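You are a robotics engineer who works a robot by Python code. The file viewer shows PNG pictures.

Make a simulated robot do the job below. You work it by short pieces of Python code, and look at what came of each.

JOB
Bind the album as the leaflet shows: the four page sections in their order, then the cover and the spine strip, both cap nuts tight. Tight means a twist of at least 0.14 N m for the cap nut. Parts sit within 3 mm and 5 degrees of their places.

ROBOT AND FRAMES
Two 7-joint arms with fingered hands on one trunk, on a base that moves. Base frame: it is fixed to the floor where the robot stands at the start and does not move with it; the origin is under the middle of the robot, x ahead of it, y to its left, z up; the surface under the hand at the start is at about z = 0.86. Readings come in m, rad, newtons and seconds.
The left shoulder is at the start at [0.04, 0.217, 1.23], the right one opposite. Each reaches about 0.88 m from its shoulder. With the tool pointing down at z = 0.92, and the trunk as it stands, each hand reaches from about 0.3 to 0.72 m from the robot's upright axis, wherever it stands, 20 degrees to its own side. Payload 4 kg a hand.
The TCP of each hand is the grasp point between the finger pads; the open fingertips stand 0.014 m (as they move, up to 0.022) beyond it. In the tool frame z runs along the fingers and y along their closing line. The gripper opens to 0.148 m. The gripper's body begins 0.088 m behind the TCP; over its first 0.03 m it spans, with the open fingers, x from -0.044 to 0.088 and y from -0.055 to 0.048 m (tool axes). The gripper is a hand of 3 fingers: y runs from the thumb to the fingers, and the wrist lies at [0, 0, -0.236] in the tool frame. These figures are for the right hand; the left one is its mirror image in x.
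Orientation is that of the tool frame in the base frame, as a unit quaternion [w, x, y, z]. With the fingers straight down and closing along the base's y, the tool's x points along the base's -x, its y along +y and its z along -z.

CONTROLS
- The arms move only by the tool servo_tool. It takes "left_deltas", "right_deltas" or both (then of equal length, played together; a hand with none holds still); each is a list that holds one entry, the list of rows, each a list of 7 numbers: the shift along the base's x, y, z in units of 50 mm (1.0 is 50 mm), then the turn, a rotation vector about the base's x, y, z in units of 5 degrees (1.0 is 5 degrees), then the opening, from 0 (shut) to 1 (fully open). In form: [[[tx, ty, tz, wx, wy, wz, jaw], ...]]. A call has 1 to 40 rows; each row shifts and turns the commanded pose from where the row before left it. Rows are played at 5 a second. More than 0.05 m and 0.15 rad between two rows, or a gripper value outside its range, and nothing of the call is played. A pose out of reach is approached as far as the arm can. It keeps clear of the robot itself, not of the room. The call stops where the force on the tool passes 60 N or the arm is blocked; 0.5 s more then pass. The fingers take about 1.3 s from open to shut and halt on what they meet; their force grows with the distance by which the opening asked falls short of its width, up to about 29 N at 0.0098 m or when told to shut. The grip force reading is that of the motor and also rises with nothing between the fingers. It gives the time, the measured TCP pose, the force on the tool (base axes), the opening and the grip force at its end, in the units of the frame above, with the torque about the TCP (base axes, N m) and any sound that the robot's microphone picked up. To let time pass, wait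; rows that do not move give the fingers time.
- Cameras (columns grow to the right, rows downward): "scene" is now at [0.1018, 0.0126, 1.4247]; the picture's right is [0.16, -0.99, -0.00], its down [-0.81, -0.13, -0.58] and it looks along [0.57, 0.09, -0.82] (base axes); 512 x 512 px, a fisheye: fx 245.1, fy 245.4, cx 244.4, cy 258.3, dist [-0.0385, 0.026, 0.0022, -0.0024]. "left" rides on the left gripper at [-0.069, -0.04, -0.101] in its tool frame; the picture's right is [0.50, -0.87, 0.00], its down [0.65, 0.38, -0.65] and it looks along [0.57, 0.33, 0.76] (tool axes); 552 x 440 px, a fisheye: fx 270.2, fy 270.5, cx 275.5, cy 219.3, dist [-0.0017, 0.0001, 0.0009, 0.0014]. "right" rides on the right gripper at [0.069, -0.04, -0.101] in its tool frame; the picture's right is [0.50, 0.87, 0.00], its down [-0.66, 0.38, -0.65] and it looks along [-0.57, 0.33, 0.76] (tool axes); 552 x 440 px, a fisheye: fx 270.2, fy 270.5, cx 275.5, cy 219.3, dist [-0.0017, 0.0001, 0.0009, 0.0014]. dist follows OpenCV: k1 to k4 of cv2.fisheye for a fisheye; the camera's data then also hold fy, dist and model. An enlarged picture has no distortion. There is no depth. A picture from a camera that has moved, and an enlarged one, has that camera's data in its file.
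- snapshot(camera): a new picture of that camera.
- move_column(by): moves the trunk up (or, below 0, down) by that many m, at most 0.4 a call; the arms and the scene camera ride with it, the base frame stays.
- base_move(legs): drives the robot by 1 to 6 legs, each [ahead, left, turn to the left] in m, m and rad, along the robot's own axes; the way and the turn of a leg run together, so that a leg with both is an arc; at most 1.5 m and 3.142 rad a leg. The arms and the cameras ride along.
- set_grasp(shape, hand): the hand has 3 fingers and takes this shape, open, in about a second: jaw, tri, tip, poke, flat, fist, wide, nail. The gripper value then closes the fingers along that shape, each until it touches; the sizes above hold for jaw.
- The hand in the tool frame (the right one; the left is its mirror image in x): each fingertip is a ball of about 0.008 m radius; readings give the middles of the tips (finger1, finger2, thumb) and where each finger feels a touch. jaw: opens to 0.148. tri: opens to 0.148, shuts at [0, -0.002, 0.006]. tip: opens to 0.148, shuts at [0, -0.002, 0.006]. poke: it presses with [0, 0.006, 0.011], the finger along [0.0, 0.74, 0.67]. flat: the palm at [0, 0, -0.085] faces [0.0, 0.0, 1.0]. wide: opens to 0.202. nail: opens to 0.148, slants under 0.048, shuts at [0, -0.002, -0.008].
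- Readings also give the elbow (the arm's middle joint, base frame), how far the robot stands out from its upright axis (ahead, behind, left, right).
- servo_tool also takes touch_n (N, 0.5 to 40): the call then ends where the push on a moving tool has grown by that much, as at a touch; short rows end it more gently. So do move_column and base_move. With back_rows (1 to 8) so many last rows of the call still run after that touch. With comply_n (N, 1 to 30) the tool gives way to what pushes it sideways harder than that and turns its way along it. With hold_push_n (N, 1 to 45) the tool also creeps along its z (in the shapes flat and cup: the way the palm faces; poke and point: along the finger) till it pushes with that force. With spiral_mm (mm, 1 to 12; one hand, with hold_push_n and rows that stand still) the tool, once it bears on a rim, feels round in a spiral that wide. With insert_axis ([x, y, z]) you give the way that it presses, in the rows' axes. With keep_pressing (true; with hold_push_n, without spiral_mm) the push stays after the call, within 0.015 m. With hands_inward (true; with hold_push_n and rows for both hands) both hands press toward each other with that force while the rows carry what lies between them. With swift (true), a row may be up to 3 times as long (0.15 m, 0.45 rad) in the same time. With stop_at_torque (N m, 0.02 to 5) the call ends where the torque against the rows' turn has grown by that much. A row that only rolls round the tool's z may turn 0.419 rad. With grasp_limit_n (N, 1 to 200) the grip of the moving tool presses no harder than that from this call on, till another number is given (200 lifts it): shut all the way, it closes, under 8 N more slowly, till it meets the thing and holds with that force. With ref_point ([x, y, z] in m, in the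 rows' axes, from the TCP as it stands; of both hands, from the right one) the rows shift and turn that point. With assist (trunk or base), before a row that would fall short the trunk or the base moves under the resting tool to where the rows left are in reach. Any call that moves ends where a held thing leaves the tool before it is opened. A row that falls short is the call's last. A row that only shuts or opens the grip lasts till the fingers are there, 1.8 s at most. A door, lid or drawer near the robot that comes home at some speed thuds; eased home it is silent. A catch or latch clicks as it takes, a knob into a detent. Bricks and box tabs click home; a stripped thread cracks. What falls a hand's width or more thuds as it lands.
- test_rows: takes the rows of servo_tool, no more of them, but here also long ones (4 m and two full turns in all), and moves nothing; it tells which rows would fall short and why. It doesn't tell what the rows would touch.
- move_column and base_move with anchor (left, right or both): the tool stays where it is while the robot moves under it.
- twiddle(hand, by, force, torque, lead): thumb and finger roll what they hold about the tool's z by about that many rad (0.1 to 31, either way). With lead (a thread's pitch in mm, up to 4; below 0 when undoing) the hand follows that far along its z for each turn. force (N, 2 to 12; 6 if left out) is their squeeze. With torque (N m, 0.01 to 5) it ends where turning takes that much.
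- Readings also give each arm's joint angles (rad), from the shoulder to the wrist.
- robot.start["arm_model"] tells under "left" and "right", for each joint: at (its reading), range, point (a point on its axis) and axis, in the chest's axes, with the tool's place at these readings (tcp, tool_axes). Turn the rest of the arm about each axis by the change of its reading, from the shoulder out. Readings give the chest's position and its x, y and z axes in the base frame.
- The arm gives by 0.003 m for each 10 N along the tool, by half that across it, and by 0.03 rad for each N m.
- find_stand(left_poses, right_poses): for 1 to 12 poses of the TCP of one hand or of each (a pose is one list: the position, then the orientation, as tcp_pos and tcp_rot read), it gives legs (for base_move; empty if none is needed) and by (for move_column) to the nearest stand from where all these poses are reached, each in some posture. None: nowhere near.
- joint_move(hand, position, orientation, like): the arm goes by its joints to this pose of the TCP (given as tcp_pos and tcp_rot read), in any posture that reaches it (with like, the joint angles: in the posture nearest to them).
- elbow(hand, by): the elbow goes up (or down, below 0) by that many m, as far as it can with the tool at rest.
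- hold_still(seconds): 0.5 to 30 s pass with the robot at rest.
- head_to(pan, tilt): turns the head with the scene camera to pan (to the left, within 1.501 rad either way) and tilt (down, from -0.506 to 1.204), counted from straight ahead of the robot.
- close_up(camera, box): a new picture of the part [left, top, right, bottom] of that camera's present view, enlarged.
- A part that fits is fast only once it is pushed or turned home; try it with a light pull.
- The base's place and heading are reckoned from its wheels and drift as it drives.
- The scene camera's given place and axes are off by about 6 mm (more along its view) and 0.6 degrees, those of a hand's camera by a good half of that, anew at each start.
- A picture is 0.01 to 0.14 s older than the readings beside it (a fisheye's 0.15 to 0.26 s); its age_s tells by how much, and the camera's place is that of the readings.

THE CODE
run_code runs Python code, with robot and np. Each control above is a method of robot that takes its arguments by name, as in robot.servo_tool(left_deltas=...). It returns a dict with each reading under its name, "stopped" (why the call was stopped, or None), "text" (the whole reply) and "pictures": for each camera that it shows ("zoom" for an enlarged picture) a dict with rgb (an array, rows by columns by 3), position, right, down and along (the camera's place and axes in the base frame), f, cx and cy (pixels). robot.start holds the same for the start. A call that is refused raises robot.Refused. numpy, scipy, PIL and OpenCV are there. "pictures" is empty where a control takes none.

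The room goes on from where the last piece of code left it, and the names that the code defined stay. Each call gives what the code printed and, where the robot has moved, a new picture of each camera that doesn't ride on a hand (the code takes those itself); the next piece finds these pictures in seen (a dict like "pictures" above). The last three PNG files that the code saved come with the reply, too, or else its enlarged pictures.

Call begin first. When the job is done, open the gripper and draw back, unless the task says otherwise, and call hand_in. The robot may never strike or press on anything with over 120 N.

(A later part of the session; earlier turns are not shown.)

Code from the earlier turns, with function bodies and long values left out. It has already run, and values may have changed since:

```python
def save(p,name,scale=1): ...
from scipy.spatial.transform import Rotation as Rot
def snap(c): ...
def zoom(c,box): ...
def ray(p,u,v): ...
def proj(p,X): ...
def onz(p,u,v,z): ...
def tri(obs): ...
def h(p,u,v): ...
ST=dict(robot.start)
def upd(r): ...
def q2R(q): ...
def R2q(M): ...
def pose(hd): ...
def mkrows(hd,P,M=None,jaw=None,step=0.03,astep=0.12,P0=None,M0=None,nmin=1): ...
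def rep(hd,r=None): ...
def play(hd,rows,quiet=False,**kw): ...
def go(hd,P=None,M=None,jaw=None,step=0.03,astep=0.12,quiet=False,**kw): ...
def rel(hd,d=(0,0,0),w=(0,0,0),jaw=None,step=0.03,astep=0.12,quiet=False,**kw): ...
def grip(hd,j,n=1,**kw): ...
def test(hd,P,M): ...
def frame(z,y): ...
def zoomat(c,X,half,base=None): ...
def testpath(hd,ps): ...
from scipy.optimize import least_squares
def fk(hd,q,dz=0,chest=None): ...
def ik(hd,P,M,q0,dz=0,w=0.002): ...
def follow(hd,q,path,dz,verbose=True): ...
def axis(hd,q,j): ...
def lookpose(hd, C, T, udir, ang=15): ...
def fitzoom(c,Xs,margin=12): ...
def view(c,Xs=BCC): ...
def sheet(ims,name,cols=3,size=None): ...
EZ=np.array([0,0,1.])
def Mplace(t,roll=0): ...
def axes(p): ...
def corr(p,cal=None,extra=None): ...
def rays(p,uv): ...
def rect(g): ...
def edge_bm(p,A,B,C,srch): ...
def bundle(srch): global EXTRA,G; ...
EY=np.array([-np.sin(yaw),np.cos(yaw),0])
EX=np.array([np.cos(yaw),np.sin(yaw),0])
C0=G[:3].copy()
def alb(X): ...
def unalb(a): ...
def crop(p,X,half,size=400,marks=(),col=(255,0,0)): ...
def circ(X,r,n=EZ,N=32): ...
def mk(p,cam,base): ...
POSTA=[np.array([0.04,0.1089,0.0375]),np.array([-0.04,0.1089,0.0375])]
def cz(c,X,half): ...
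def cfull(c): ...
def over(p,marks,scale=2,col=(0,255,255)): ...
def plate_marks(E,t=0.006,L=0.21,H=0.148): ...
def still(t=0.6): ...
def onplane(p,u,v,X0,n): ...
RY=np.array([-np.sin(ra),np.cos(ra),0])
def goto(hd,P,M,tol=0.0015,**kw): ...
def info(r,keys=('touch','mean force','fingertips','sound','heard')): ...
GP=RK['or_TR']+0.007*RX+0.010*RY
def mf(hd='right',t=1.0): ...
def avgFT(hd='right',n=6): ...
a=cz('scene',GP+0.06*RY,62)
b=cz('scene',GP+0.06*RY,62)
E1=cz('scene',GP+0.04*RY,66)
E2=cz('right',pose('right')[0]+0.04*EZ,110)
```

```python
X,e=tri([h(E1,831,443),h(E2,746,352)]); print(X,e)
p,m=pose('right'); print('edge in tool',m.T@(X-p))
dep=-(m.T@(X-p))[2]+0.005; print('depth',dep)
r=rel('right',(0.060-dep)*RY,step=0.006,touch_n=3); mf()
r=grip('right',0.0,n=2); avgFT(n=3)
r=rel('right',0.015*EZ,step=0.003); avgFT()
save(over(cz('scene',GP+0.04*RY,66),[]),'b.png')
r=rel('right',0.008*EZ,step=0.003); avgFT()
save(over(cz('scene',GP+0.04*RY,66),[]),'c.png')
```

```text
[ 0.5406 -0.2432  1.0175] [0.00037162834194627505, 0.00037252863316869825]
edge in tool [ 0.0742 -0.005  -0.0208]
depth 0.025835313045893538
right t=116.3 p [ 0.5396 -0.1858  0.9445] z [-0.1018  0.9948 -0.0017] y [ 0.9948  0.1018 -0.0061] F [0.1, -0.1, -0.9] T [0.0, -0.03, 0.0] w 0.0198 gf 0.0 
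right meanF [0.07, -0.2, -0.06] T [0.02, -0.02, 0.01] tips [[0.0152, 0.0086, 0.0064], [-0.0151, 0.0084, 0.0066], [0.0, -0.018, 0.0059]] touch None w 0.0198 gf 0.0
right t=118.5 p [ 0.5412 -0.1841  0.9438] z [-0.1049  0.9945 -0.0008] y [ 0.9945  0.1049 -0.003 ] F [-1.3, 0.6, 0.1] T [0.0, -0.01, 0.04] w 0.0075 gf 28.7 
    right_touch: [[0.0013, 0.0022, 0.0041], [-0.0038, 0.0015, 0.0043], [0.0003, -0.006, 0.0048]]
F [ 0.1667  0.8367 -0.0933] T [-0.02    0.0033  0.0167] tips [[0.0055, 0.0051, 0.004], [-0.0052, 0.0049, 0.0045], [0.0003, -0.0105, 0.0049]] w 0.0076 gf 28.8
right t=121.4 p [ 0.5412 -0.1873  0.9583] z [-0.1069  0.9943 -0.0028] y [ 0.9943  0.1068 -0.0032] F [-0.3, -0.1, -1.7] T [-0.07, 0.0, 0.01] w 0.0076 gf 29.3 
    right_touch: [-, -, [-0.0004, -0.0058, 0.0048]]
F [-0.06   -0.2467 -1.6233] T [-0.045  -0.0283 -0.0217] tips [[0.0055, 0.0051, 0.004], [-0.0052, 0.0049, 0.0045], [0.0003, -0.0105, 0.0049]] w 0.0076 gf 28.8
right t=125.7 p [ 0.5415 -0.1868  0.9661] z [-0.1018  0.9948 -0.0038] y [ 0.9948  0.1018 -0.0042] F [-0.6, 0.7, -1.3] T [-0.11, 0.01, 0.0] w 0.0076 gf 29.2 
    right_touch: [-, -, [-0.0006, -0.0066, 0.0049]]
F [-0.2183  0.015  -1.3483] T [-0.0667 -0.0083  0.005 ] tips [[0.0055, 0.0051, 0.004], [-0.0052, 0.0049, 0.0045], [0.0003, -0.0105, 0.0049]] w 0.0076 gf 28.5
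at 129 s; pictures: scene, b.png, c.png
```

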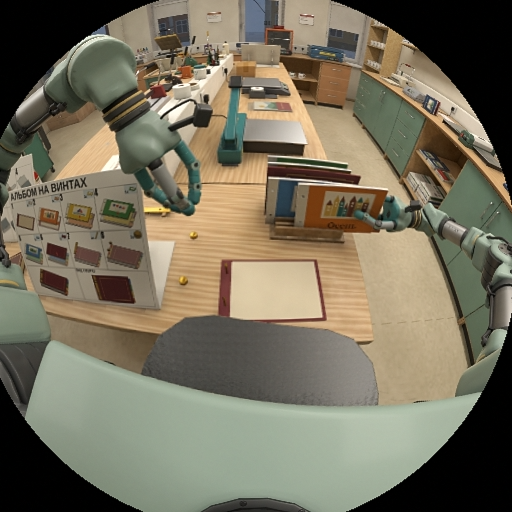

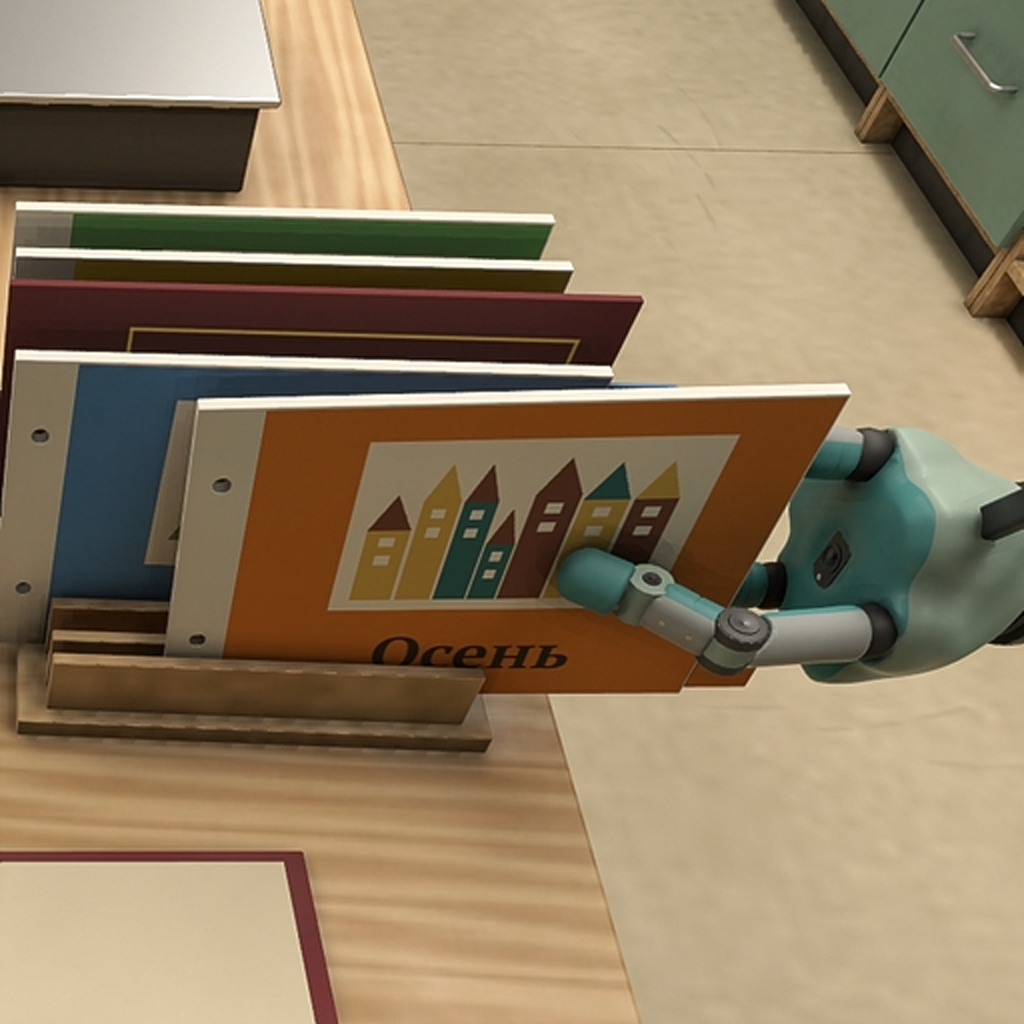

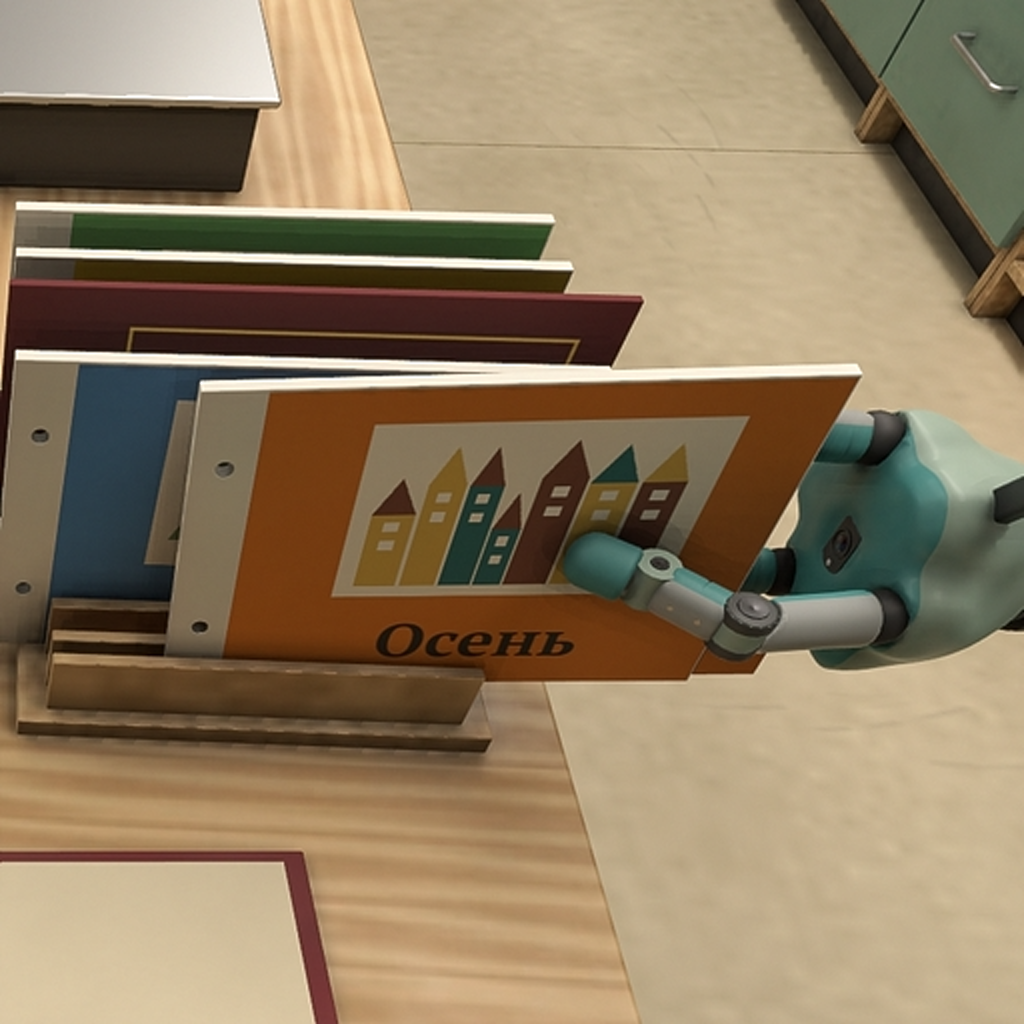

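```python
r=rel('right',0.04*EZ,step=0.008,touch_n=5)
if not r['stopped']:
    r=go('right',[0.39,-0.12,1.005],Mplace(0,-90),step=0.012,astep=0.04)
    r=go('right',[0.38,-0.10,0.985],Mplace(0,0),step=0.012,astep=0.07)
    avgFT()
    F1=cz('scene',C0+[0,-0.03,0.08],85); save(over(F1,[]),'a.png')
    F2=cz('right',pose('right')[0]+0.04*EY,130); save(over(F2,[]),'b.png')
    F3=cz('left',pose('right')[0]+0.15*EY,80); save(over(F3,[]),'c.png')
```

```text
right t=130.8 p [ 0.5406 -0.1861  1.0067] z [-0.1038  0.9946 -0.0018] y [ 0.9946  0.1038 -0.0041] F [-0.4, -0.3, -2.1] T [-0.07, -0.04, 0.0] w 0.0076 gf 28.7 
    right_touch: [-, -, [0.0, -0.0061, 0.0042]]
right t=134.1 p [ 0.3884 -0.1194  1.0054] z [-0.1546  0.988   0.0046] y [0.988  0.1546 0.0054] F [0.3, -0.3, -0.4] T [-0.07, -0.02, 0.03] w 0.0076 gf 28.9 
    right_touch: [-, -, [0.0002, -0.0061, 0.0053]]
right t=139.3 p [ 0.3811 -0.101   0.9862] z [-0.1593  0.9872 -0.0027] y [-0.0012 -0.0029 -1.    ] F [0.4, 0.7, -2.2] T [-0.05, -0.03, -0.02] w 0.0075 gf 28.8 
    right_touch: [-, -, [0.0003, -0.0065, 0.0048]]
F [-0.0517 -0.0067 -1.2667] T [-0.06   -0.0233  0.0117] tips [[0.0055, 0.0051, 0.004], [-0.0052, 0.0049, 0.0045], [0.0003, -0.0105, 0.0049]] w 0.0075 gf 28.8
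at 142 s; pictures: scene, a.png, b.png, c.png
```

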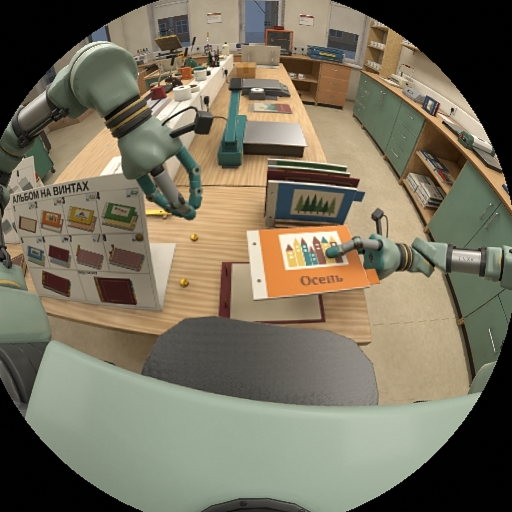

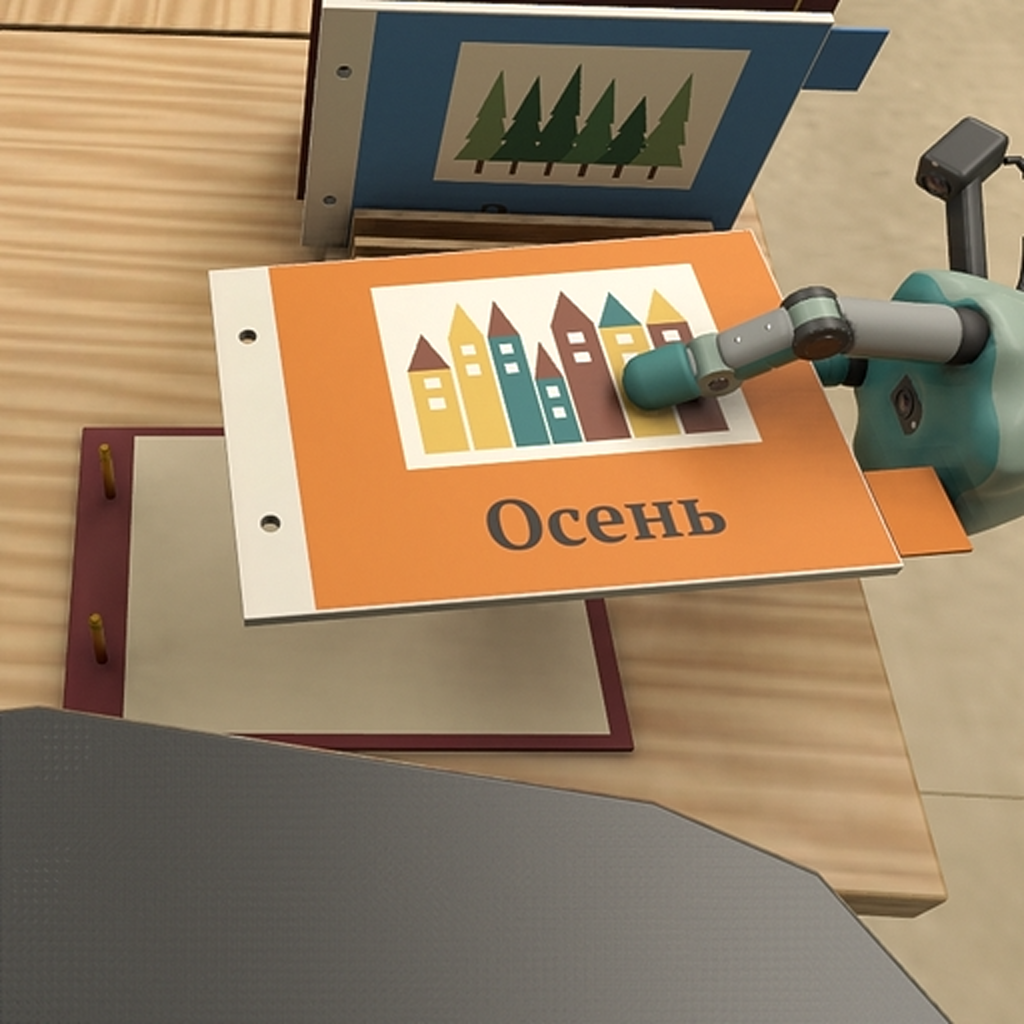

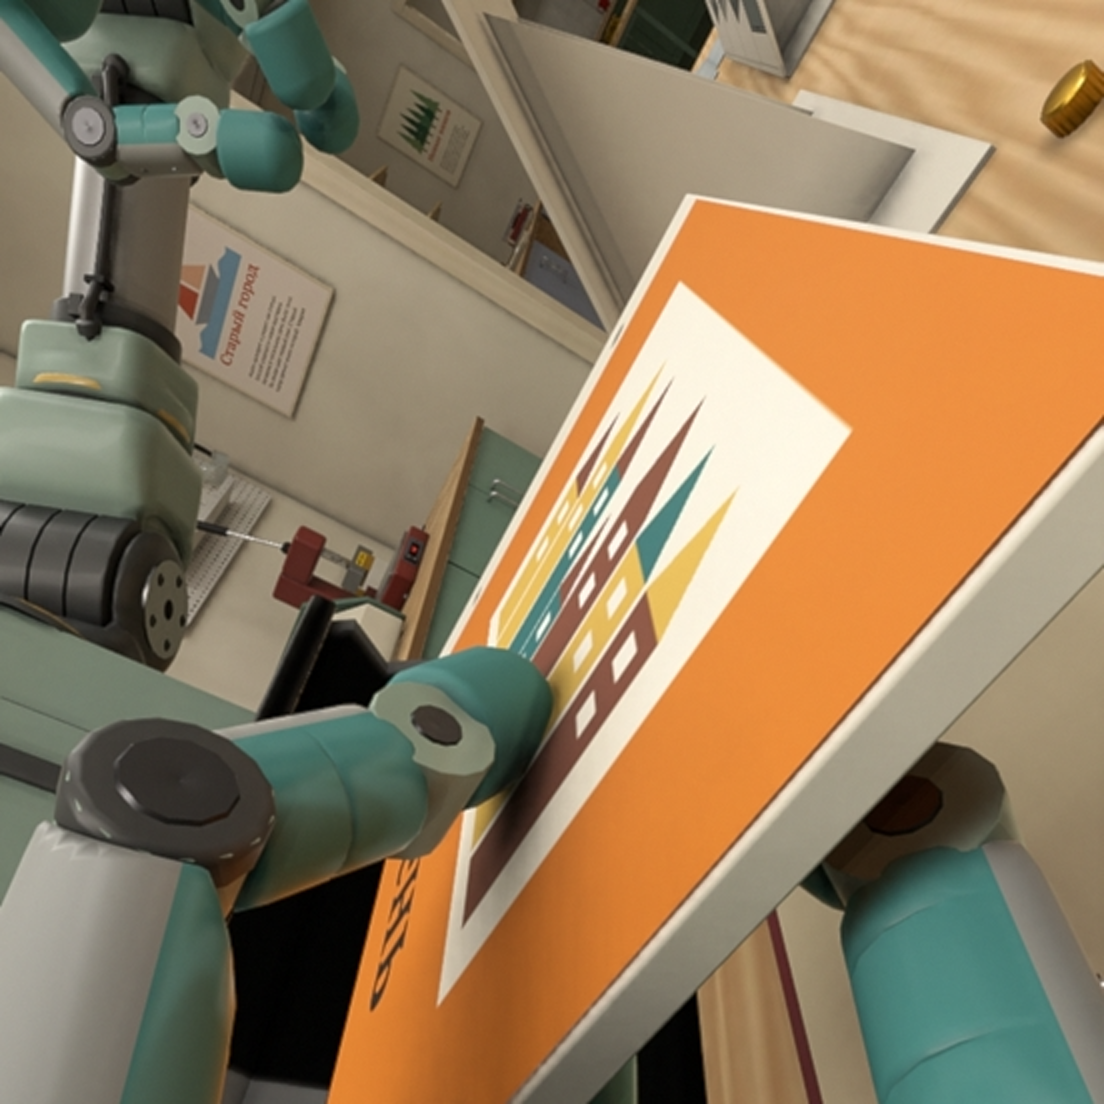

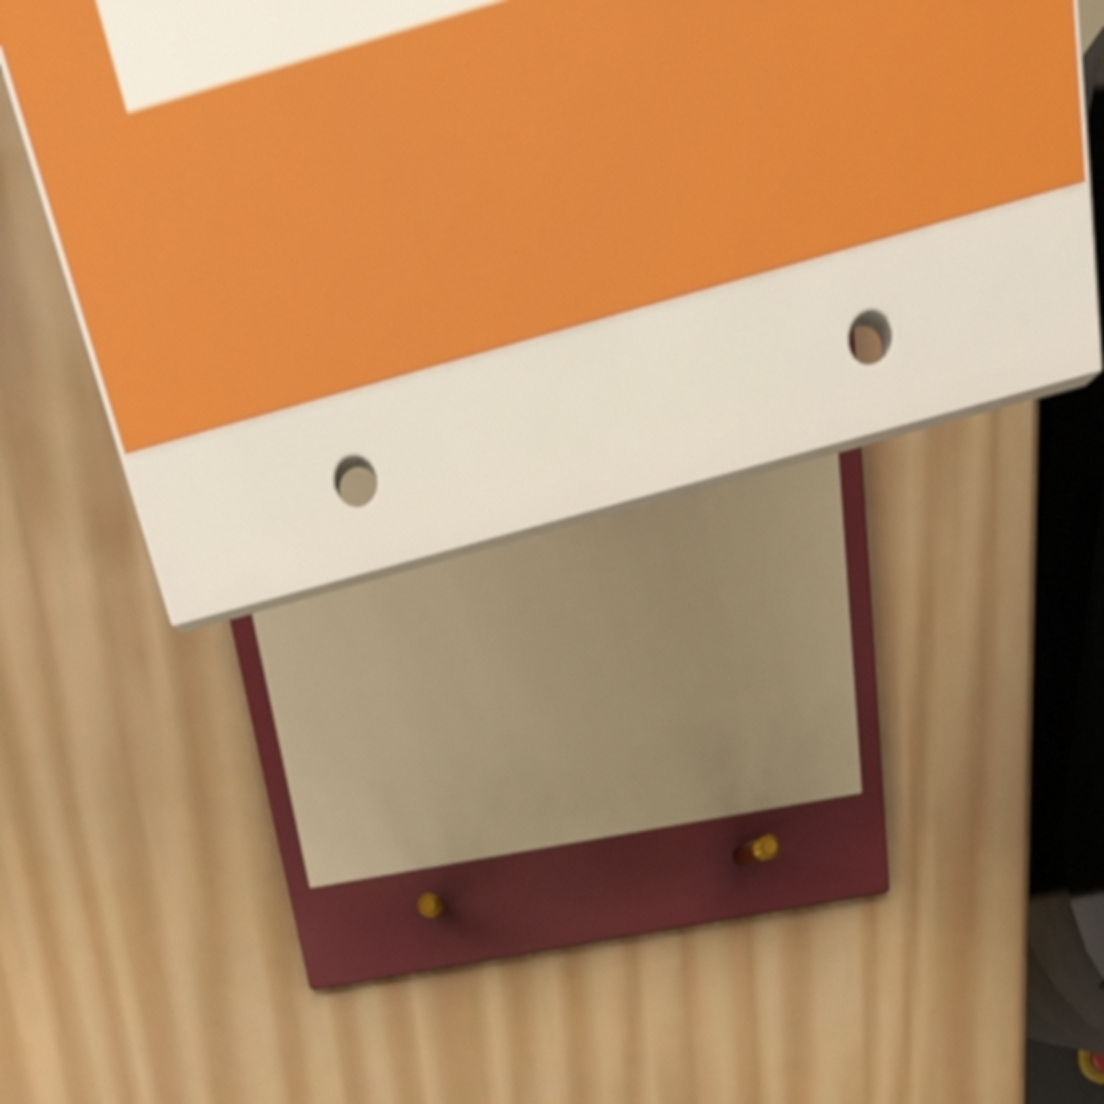

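```python
SEC=dict(hf=[0.04,0,0],hn=[-0.04,0,0],TL=[0.074,0.012,0],BL=[-0.074,0.012,0],TR=[0.074,-0.2,0],BR=[-0.074,-0.2,0])
def fitplate(obs,model=SEC,X0=None):
    p,m=pose('right'); M0=np.column_stack([EX,EY,EZ])
    def f(x):
        R=Rot.from_rotvec(x[3:]).as_matrix()@M0; res=[]
        for n,(pic,u,v) in obs:
            o,d=ray(pic,u,v); res.append(np.cross(x[:3]+R@np.array(model[n])-o,d))
        return np.concatenate(res)
    s=least_squares(f,np.r_[p+0.14*m[:,2],0,0,0]); R=Rot.from_rotvec(s.x[3:]).as_matrix()@M0
    print('res mm',np.round(np.linalg.norm(s.fun.reshape(-1,3),axis=1)*1000,1))
    print('holes mid (album)',alb(s.x[:3]),'rot about EX,EY,EZ deg',np.degrees(M0.T@s.x[3:]),'in tool',m.T@(s.x[:3]-p))
    return s.x[:3],R
HP,HR=fitplate([('hf',h(F1,247,336)),('hn',h(F1,270,522)),('TL',h(F1,209,270)),('BL',h(F1,245,619)),('TR',h(F1,752,230)),('BR',h(F1,903,567)),
 ('hf',h(F3,355,481)),('hn',h(F3,870,336)),('TL',h(F3,171,626)),('BL',h(F3,1101,371)),('TL',h(F2,691,194))])
p,m=pose('right'); INP=m.T@(HP-p); INR=m.T@HR; print(INR)
POST=[unalb(a) for a in POSTA]
for P_,uv1,uv3 in zip(POST,[(104,450),(96,620)],[(429,904),(766,847)]):
    print((proj(F1,P_)+.5)*2-.5,uv1,(proj(F3,P_)+.5)*2-.5,uv3)
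for (u,v,r_) in [(355,481,22),(870,336,22)]:
    a=onplane(*h(F3,u-r_,v),HP,HR[:,2]);b=onplane(*h(F3,u+r_,v),HP,HR[:,2]);print('hole dia',np.linalg.norm(a-b))
```

```text
res mm [0.7 0.5 0.9 0.9 0.4 0.5 0.6 0.3 0.7 0.2 0.9]
holes mid (album) [-0.006   0.0461  0.1238] rot about EX,EY,EZ deg [-2.0092  0.4624  4.0825] in tool [-0.0093 -0.0017  0.1417]
[[ 0.9976 -0.0688  0.0053]
 [ 0.0075  0.0322 -0.9995]
 [ 0.0686  0.9971  0.0326]]
[103.8544 450.1065] (104, 450) [428.5599 905.1882] (429, 904)
[ 94.1334 619.1349] (96, 620) [767.2364 847.2691] (766, 847)
hole dia 0.006762647387496966
hole dia 0.006636428092439474
at 142 s; pictures: none, as the robot has not moved
```

```python
MA=np.column_stack([EX,EY,EZ])
def plateR(tilt): return Rot.from_rotvec(-np.radians(tilt)*EX).as_matrix()@MA
def tool_for(Hp,Hr):
    M=Hr@INR.T; return Hp-M@INP,M
def holes_view(name='a.png',t=0.006,rh=0.00325):
    global HL,HS
    still(); p,m=pose('right'); Hp=p+m@INP; Hr=m@INR
    HL=cz('left',np.mean(POST,0),52); HS=cz('scene',np.mean(POST,0),36); ims=[]
    for pic,half in((HL,36),(HS,26)):
        for s,P_ in zip((1,-1),POST):
            ims.append(crop(pic,P_+0.005*EZ,half,500,[P_],(0,255,255)))
    sheet(ims,name,2,500); return Hp,Hr
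PM=np.mean(POST,0); TOPZ=C0[2]+0.0397
P,M=tool_for(np.r_[PM[:2],TOPZ+0.006+0.02]+0.0006*EY,plateR(8)); print(P,M)
goto('right',P,M,step=0.01,astep=0.03)
P,M=tool_for(np.r_[PM[:2],TOPZ+0.006+0.005]+0.0006*EY,plateR(8))
goto('right',P,M,step=0.005,touch_n=1.5)
holes_view(); save(over(HL,[]),'b.png'); save(over(cz('scene',C0+[0,-0.05,0.03],75),[]),'c.png')
```

```text
[ 0.3659 -0.0389  0.9425] [[ 0.9958  0.0242 -0.0878]
 [ 0.0899 -0.1048  0.9904]
 [ 0.0148 -0.9942 -0.1065]]
right t=145.1 p [ 0.3658 -0.0383  0.9427] z [-0.0823  0.9909 -0.1066] y [ 0.0228 -0.105  -0.9942] F [-0.5, -0.9, -1.0] T [-0.03, -0.03, -0.02] w 0.0075 gf 29.0 
    right_touch: [-, -, [0.0004, -0.006, 0.005]]
right t=146.3 p [ 0.365  -0.0387  0.9285] z [-0.0907  0.9904 -0.1038] y [ 0.0231 -0.1021 -0.9945] F [-0.2, 0.0, -1.5] T [-0.07, -0.04, -0.02] w 0.0075 gf 29.0 
    right_touch: [-, -, [-0.0003, -0.0059, 0.0047]]
at 147 s; pictures: scene, a.png, b.png, c.png
```

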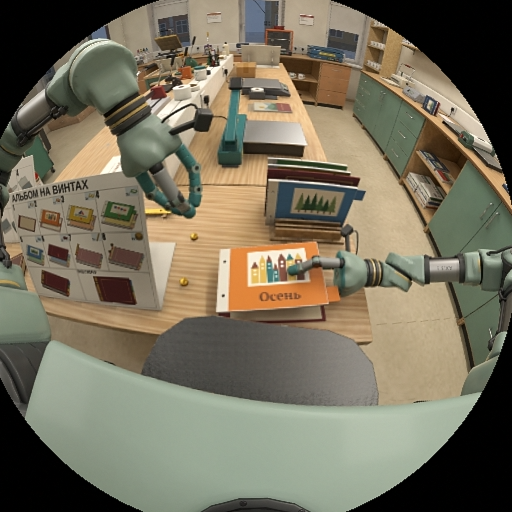

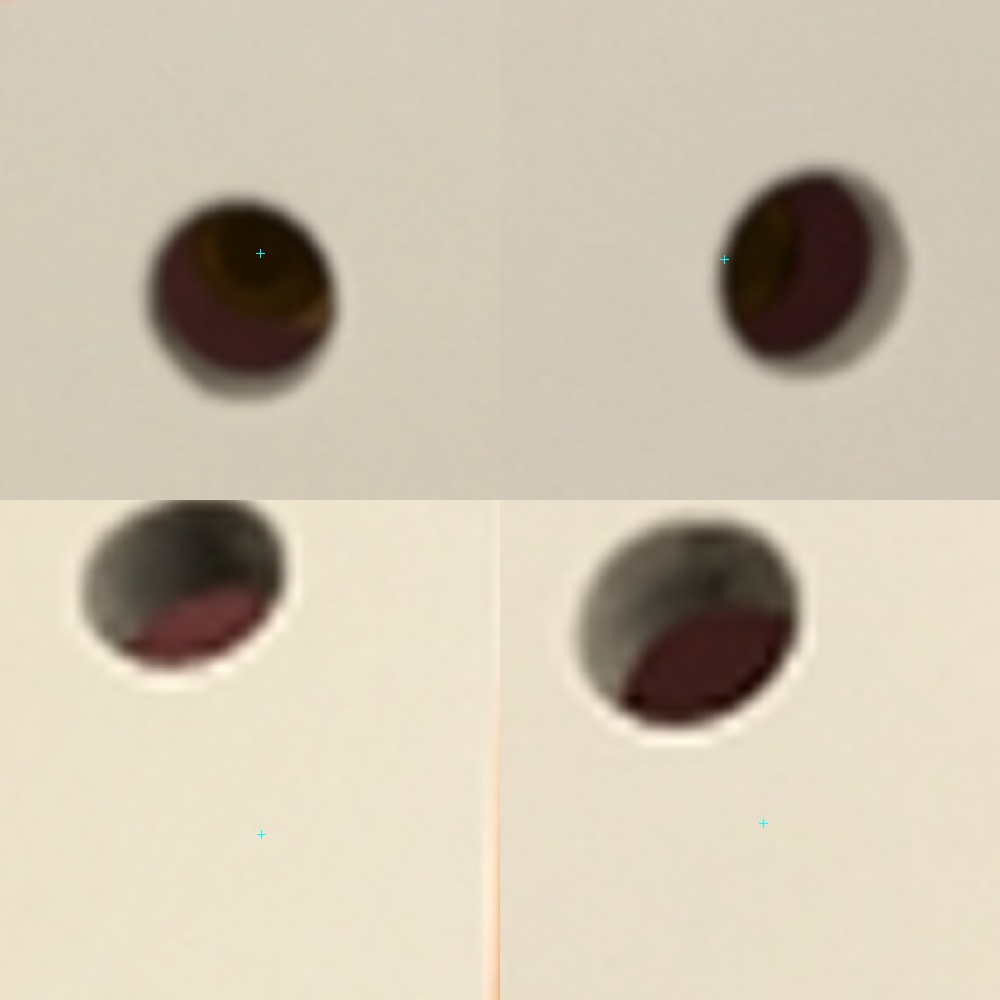

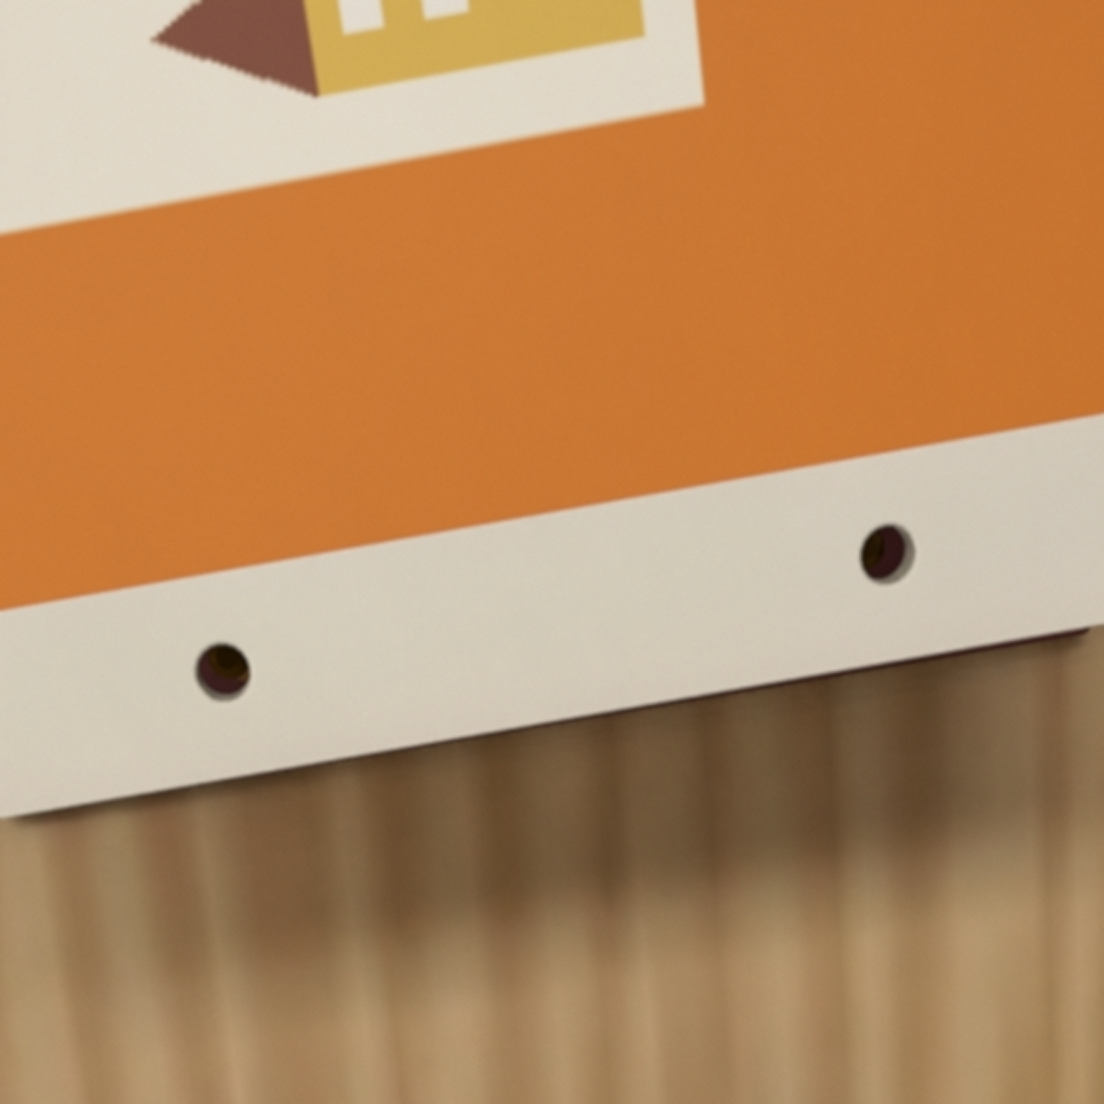

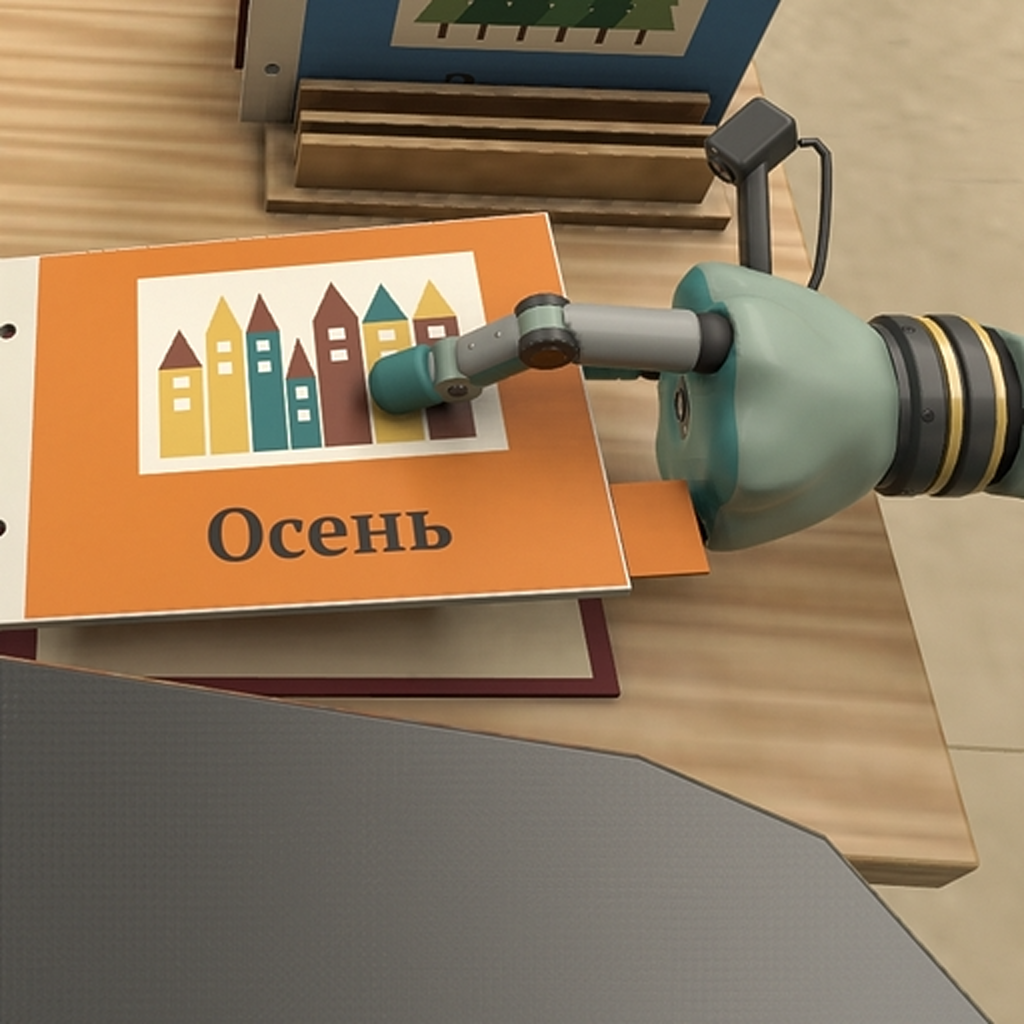

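```python
from scipy import ndimage as ndi
def holecen(pic,X,rpx):
    u,v=proj(pic,X); g=pic['rgb'].astype(float).min(2); H,W=g.shape
    yy,xx=np.mgrid[:H,:W]; win=np.hypot(xx-u,yy-v)<rpx
    white=np.percentile(g[win],75); m=ndi.binary_fill_holes((ndi.gaussian_filter(g,0.6)<0.72*white)&win)
    lab,n=ndi.label(m); i=np.argmin([np.hypot(*(np.array(ndi.center_of_mass(lab==k))-[v,u]))+1000*((lab==k).sum()<60) for k in range(1,n+1)])+1
    cy,cx=ndi.center_of_mass(lab==i); return cx,cy
def holes_meas(Hp,Hr):
    out=[]
    for s,P_ in zip((1,-1),POST):
        X=Hp+s*0.04*Hr[:,0]; a=holecen(HL,X,30); b=holecen(HS,X,22)
        Y,e=tri([(HL,*a),(HS,*b)]); Yl=onz(HL,*a,Y[2]); d=MA.T@(Yl-P_)
        print('hole-post mm EX %.2f EY %.2f | top over tip %.1f | tri err %.2f'%(d[0]*1e3,d[1]*1e3,(Y[2]-TOPZ)*1e3,e[0]*1e3)); out.append(Yl)
    return np.array(out)
def correct(Y,ey=0.0006,dz=0,hd='right',**kw):
    mid=Y.mean(0); d=Y[0]-Y[1]; dp=POST[0]-POST[1]; ang=np.arctan2(dp[1],dp[0])-np.arctan2(d[1],d[0])
    t=np.mean(POST,0)+ey*EY-mid; t[2]=dz
    p,_=pose(hd); Rz=Rot.from_rotvec([0,0,ang]).as_matrix(); dP=t+(Rz-np.eye(3))@(p-mid)
    print('corr mm',t*1e3,'yaw',np.degrees(ang))
    return rel(hd,dP,[0,0,np.degrees(ang)],step=0.003,quiet=True,**kw)
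p,m=pose('right'); Y=holes_meas(p+m@INP,m@INR)
correct(Y,dz=-(Y[:,2].mean()-TOPZ-0.006-0.0015))
Y=holes_meas(*holes_view()); avgFT(n=3)
```

```text
hole-post mm EX -0.04 EY 1.72 | top over tip 12.7 | tri err 0.17
hole-post mm EX -0.22 EY 1.27 | top over tip 11.7 | tri err 0.10
corr mm [ 0.2725 -0.8618 -4.7119] yaw -0.3180299854205446
hole-post mm EX -0.15 EY 1.52 | top over tip 6.7 | tri err 0.42
hole-post mm EX -0.56 EY 1.05 | top over tip 6.1 | tri err 0.34
F [ 0.0367  0.0967 -1.36  ] T [-0.0533 -0.0033 -0.0067] tips [[0.0055, 0.0051, 0.004], [-0.0047, 0.0051, 0.0028], [0.0003, -0.0105, 0.0049]] w 0.0075 gf 29.4
at 150 s; pictures: scene, a.png
```

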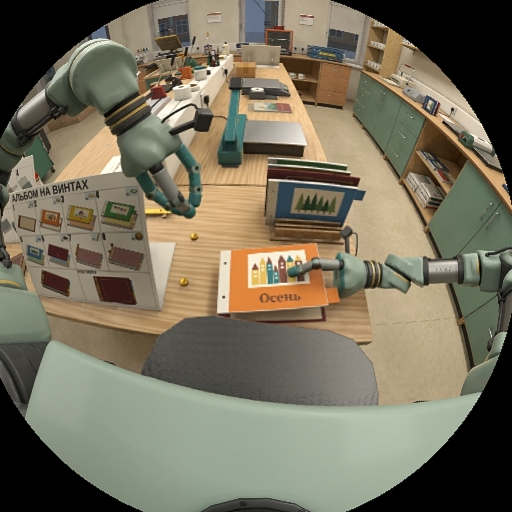

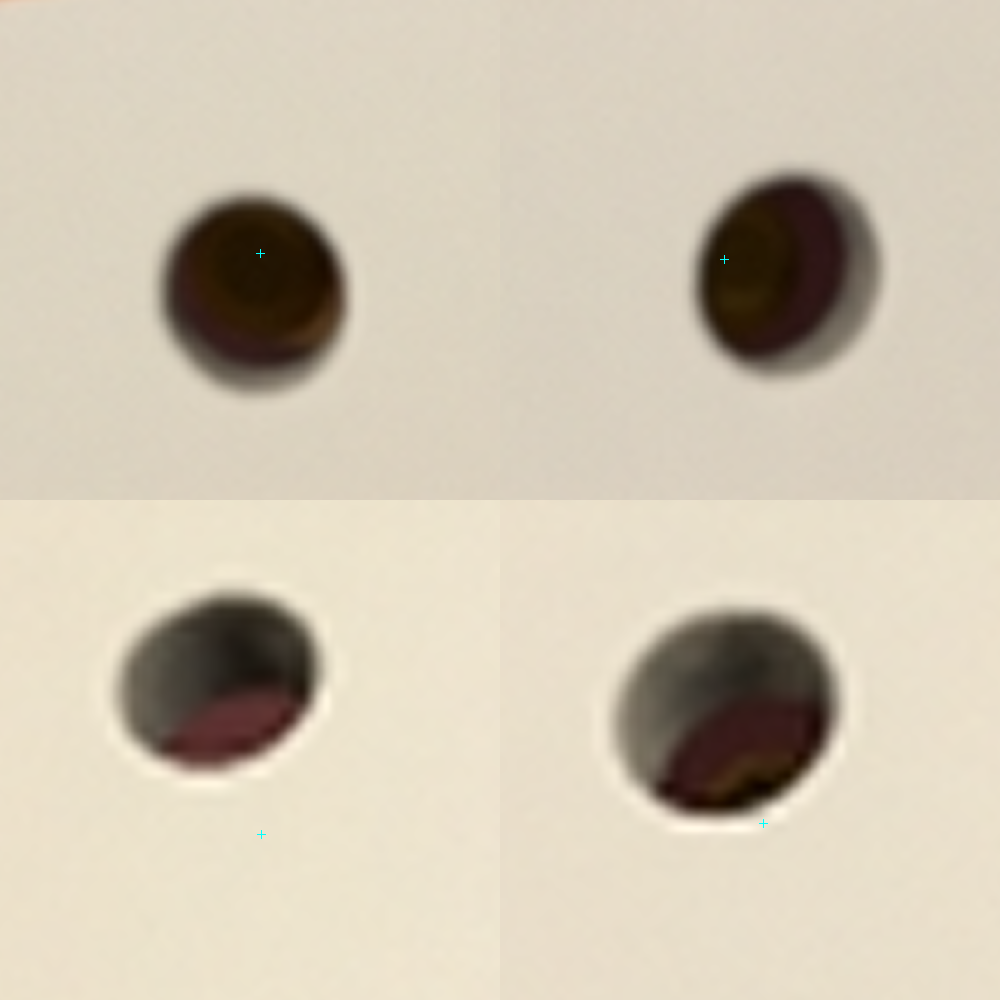

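```python
correct(Y,ey=0.0007)
r=rel('right',-0.008*EZ,step=0.002,touch_n=2.0)
Hp,Hr=holes_view(); avgFT(n=3); print('pred top over tip',(Hp[2]-TOPZ)*1e3)
save(over(HS,[]),'b.png')
```

```text
corr mm [ 0.4459 -0.5239  0.    ] yaw -0.33538604023167523
right t=151.7 p [ 0.3633 -0.0413  0.9158] z [-0.0822  0.9906 -0.1094] y [ 0.0229 -0.1079 -0.9939] F [0.7, -0.2, -2.2] T [-0.07, 0.01, -0.01] w 0.0075 gf 29.1 
    right_touch: [-, -, [-0.0012, -0.0062, 0.0054]]
F [-0.0767 -0.0267 -1.4433] T [-0.0633 -0.0267 -0.0133] tips [[0.0055, 0.0051, 0.004], [-0.0047, 0.0051, 0.0028], [0.0003, -0.0105, 0.0049]] w 0.0075 gf 28.9
pred top over tip -1.1006628153342746
at 154 s; pictures: scene, a.png, b.png
```

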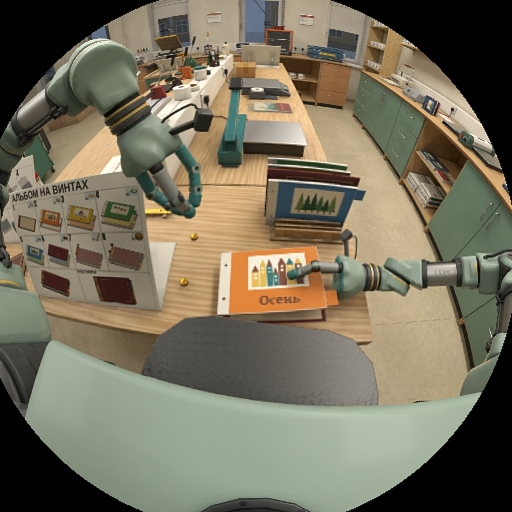

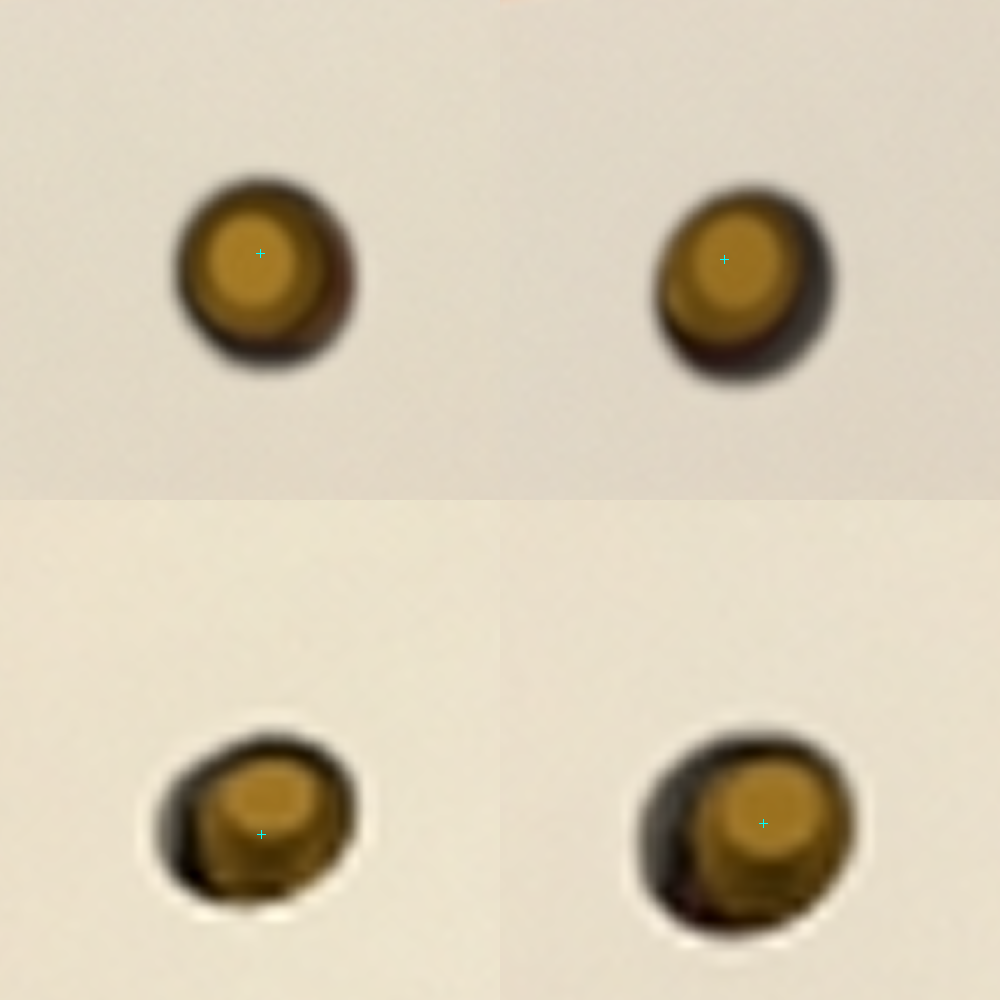

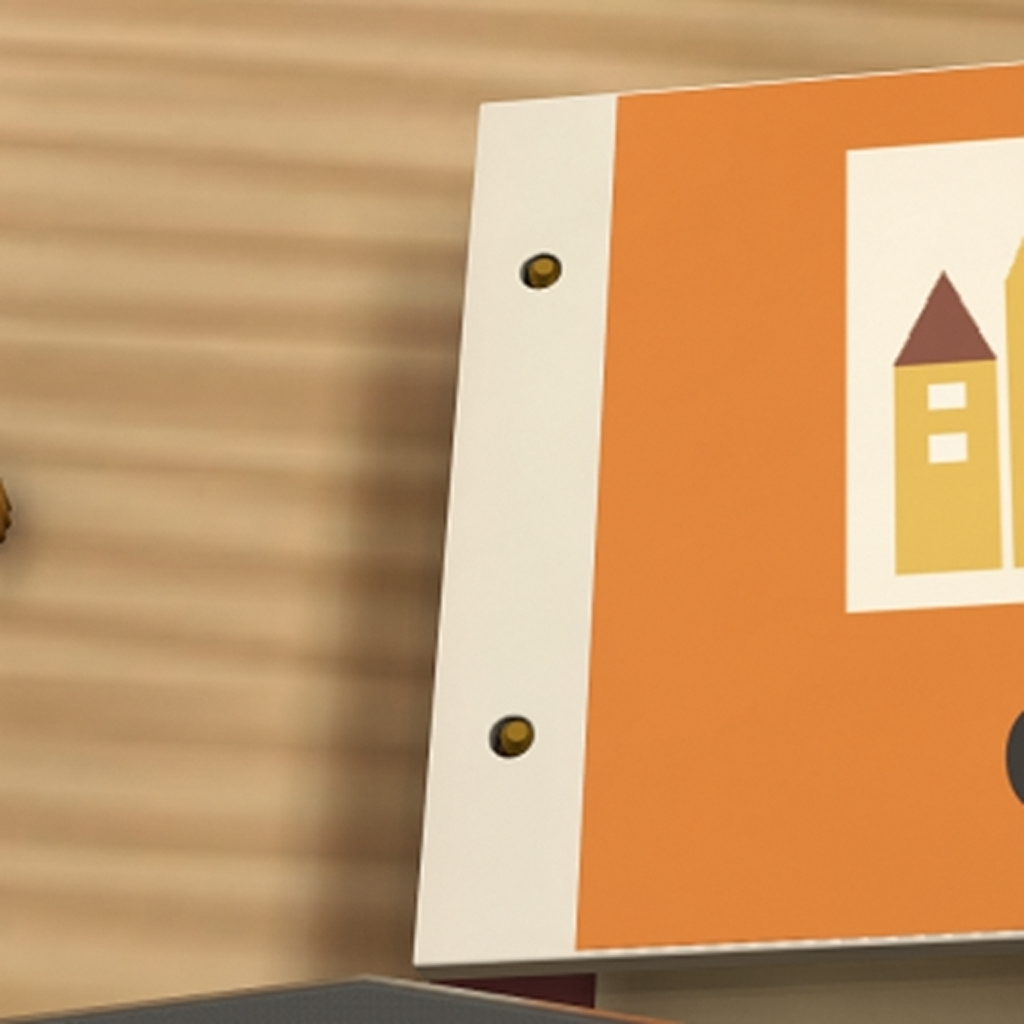

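```python
r=rel('right',-0.011*EZ,step=0.002,touch_n=3.0)
grip('right',0.09,n=2,quiet=True); avgFT(n=2)
a=cz('scene',C0+[0,-0.02,0.03],70); save(over(a,[POST[0],POST[1]]),'a.png')
r=rel('right',-0.015*EY-0.003*EZ,-5*EX,step=0.003,astep=0.02,touch_n=3.0); avgFT(n=2)
a=cz('scene',C0+[0,-0.02,0.03],70); save(over(a,[POST[0],POST[1]]),'b.png')
```

```text
right t=155.3 p [ 0.3654 -0.0397  0.9053] z [-0.0811  0.991  -0.1064] y [ 0.0185 -0.1052 -0.9943] F [-0.4, 0.9, -2.7] T [-0.07, -0.01, -0.03] w 0.0075 gf 28.4 
    right_touch: [-, -, [0.0003, -0.0073, 0.0048]]
F [ 0.045  0.39  -1.07 ] T [ 0.01   0.005 -0.01 ] tips [[0.0071, 0.0063, 0.0034], [-0.0068, 0.0061, 0.0047], [0.0, -0.0132, 0.0055]] w 0.0132 gf 0.1
right t=159.4 p [ 0.3666 -0.0556  0.9013] z [-0.0776  0.9791 -0.1881] y [ 0.0343 -0.186  -0.982 ] F [-0.5, 0.3, -1.0] T [0.04, 0.0, 0.0] w 0.0121 gf 0.1 
    right_touch: [-, [-0.0057, 0.0024, 0.0041], [0.0006, -0.0072, 0.005]]
F [-0.12  0.14 -1.05] T [ 0.01  -0.015 -0.03 ] tips [[0.007, 0.0069, 0.0045], [-0.0067, 0.0071, 0.0026], [0.0002, -0.0131, 0.0041]] w 0.0136 gf 0.1
at 160 s; pictures: scene, a.png, b.png
```

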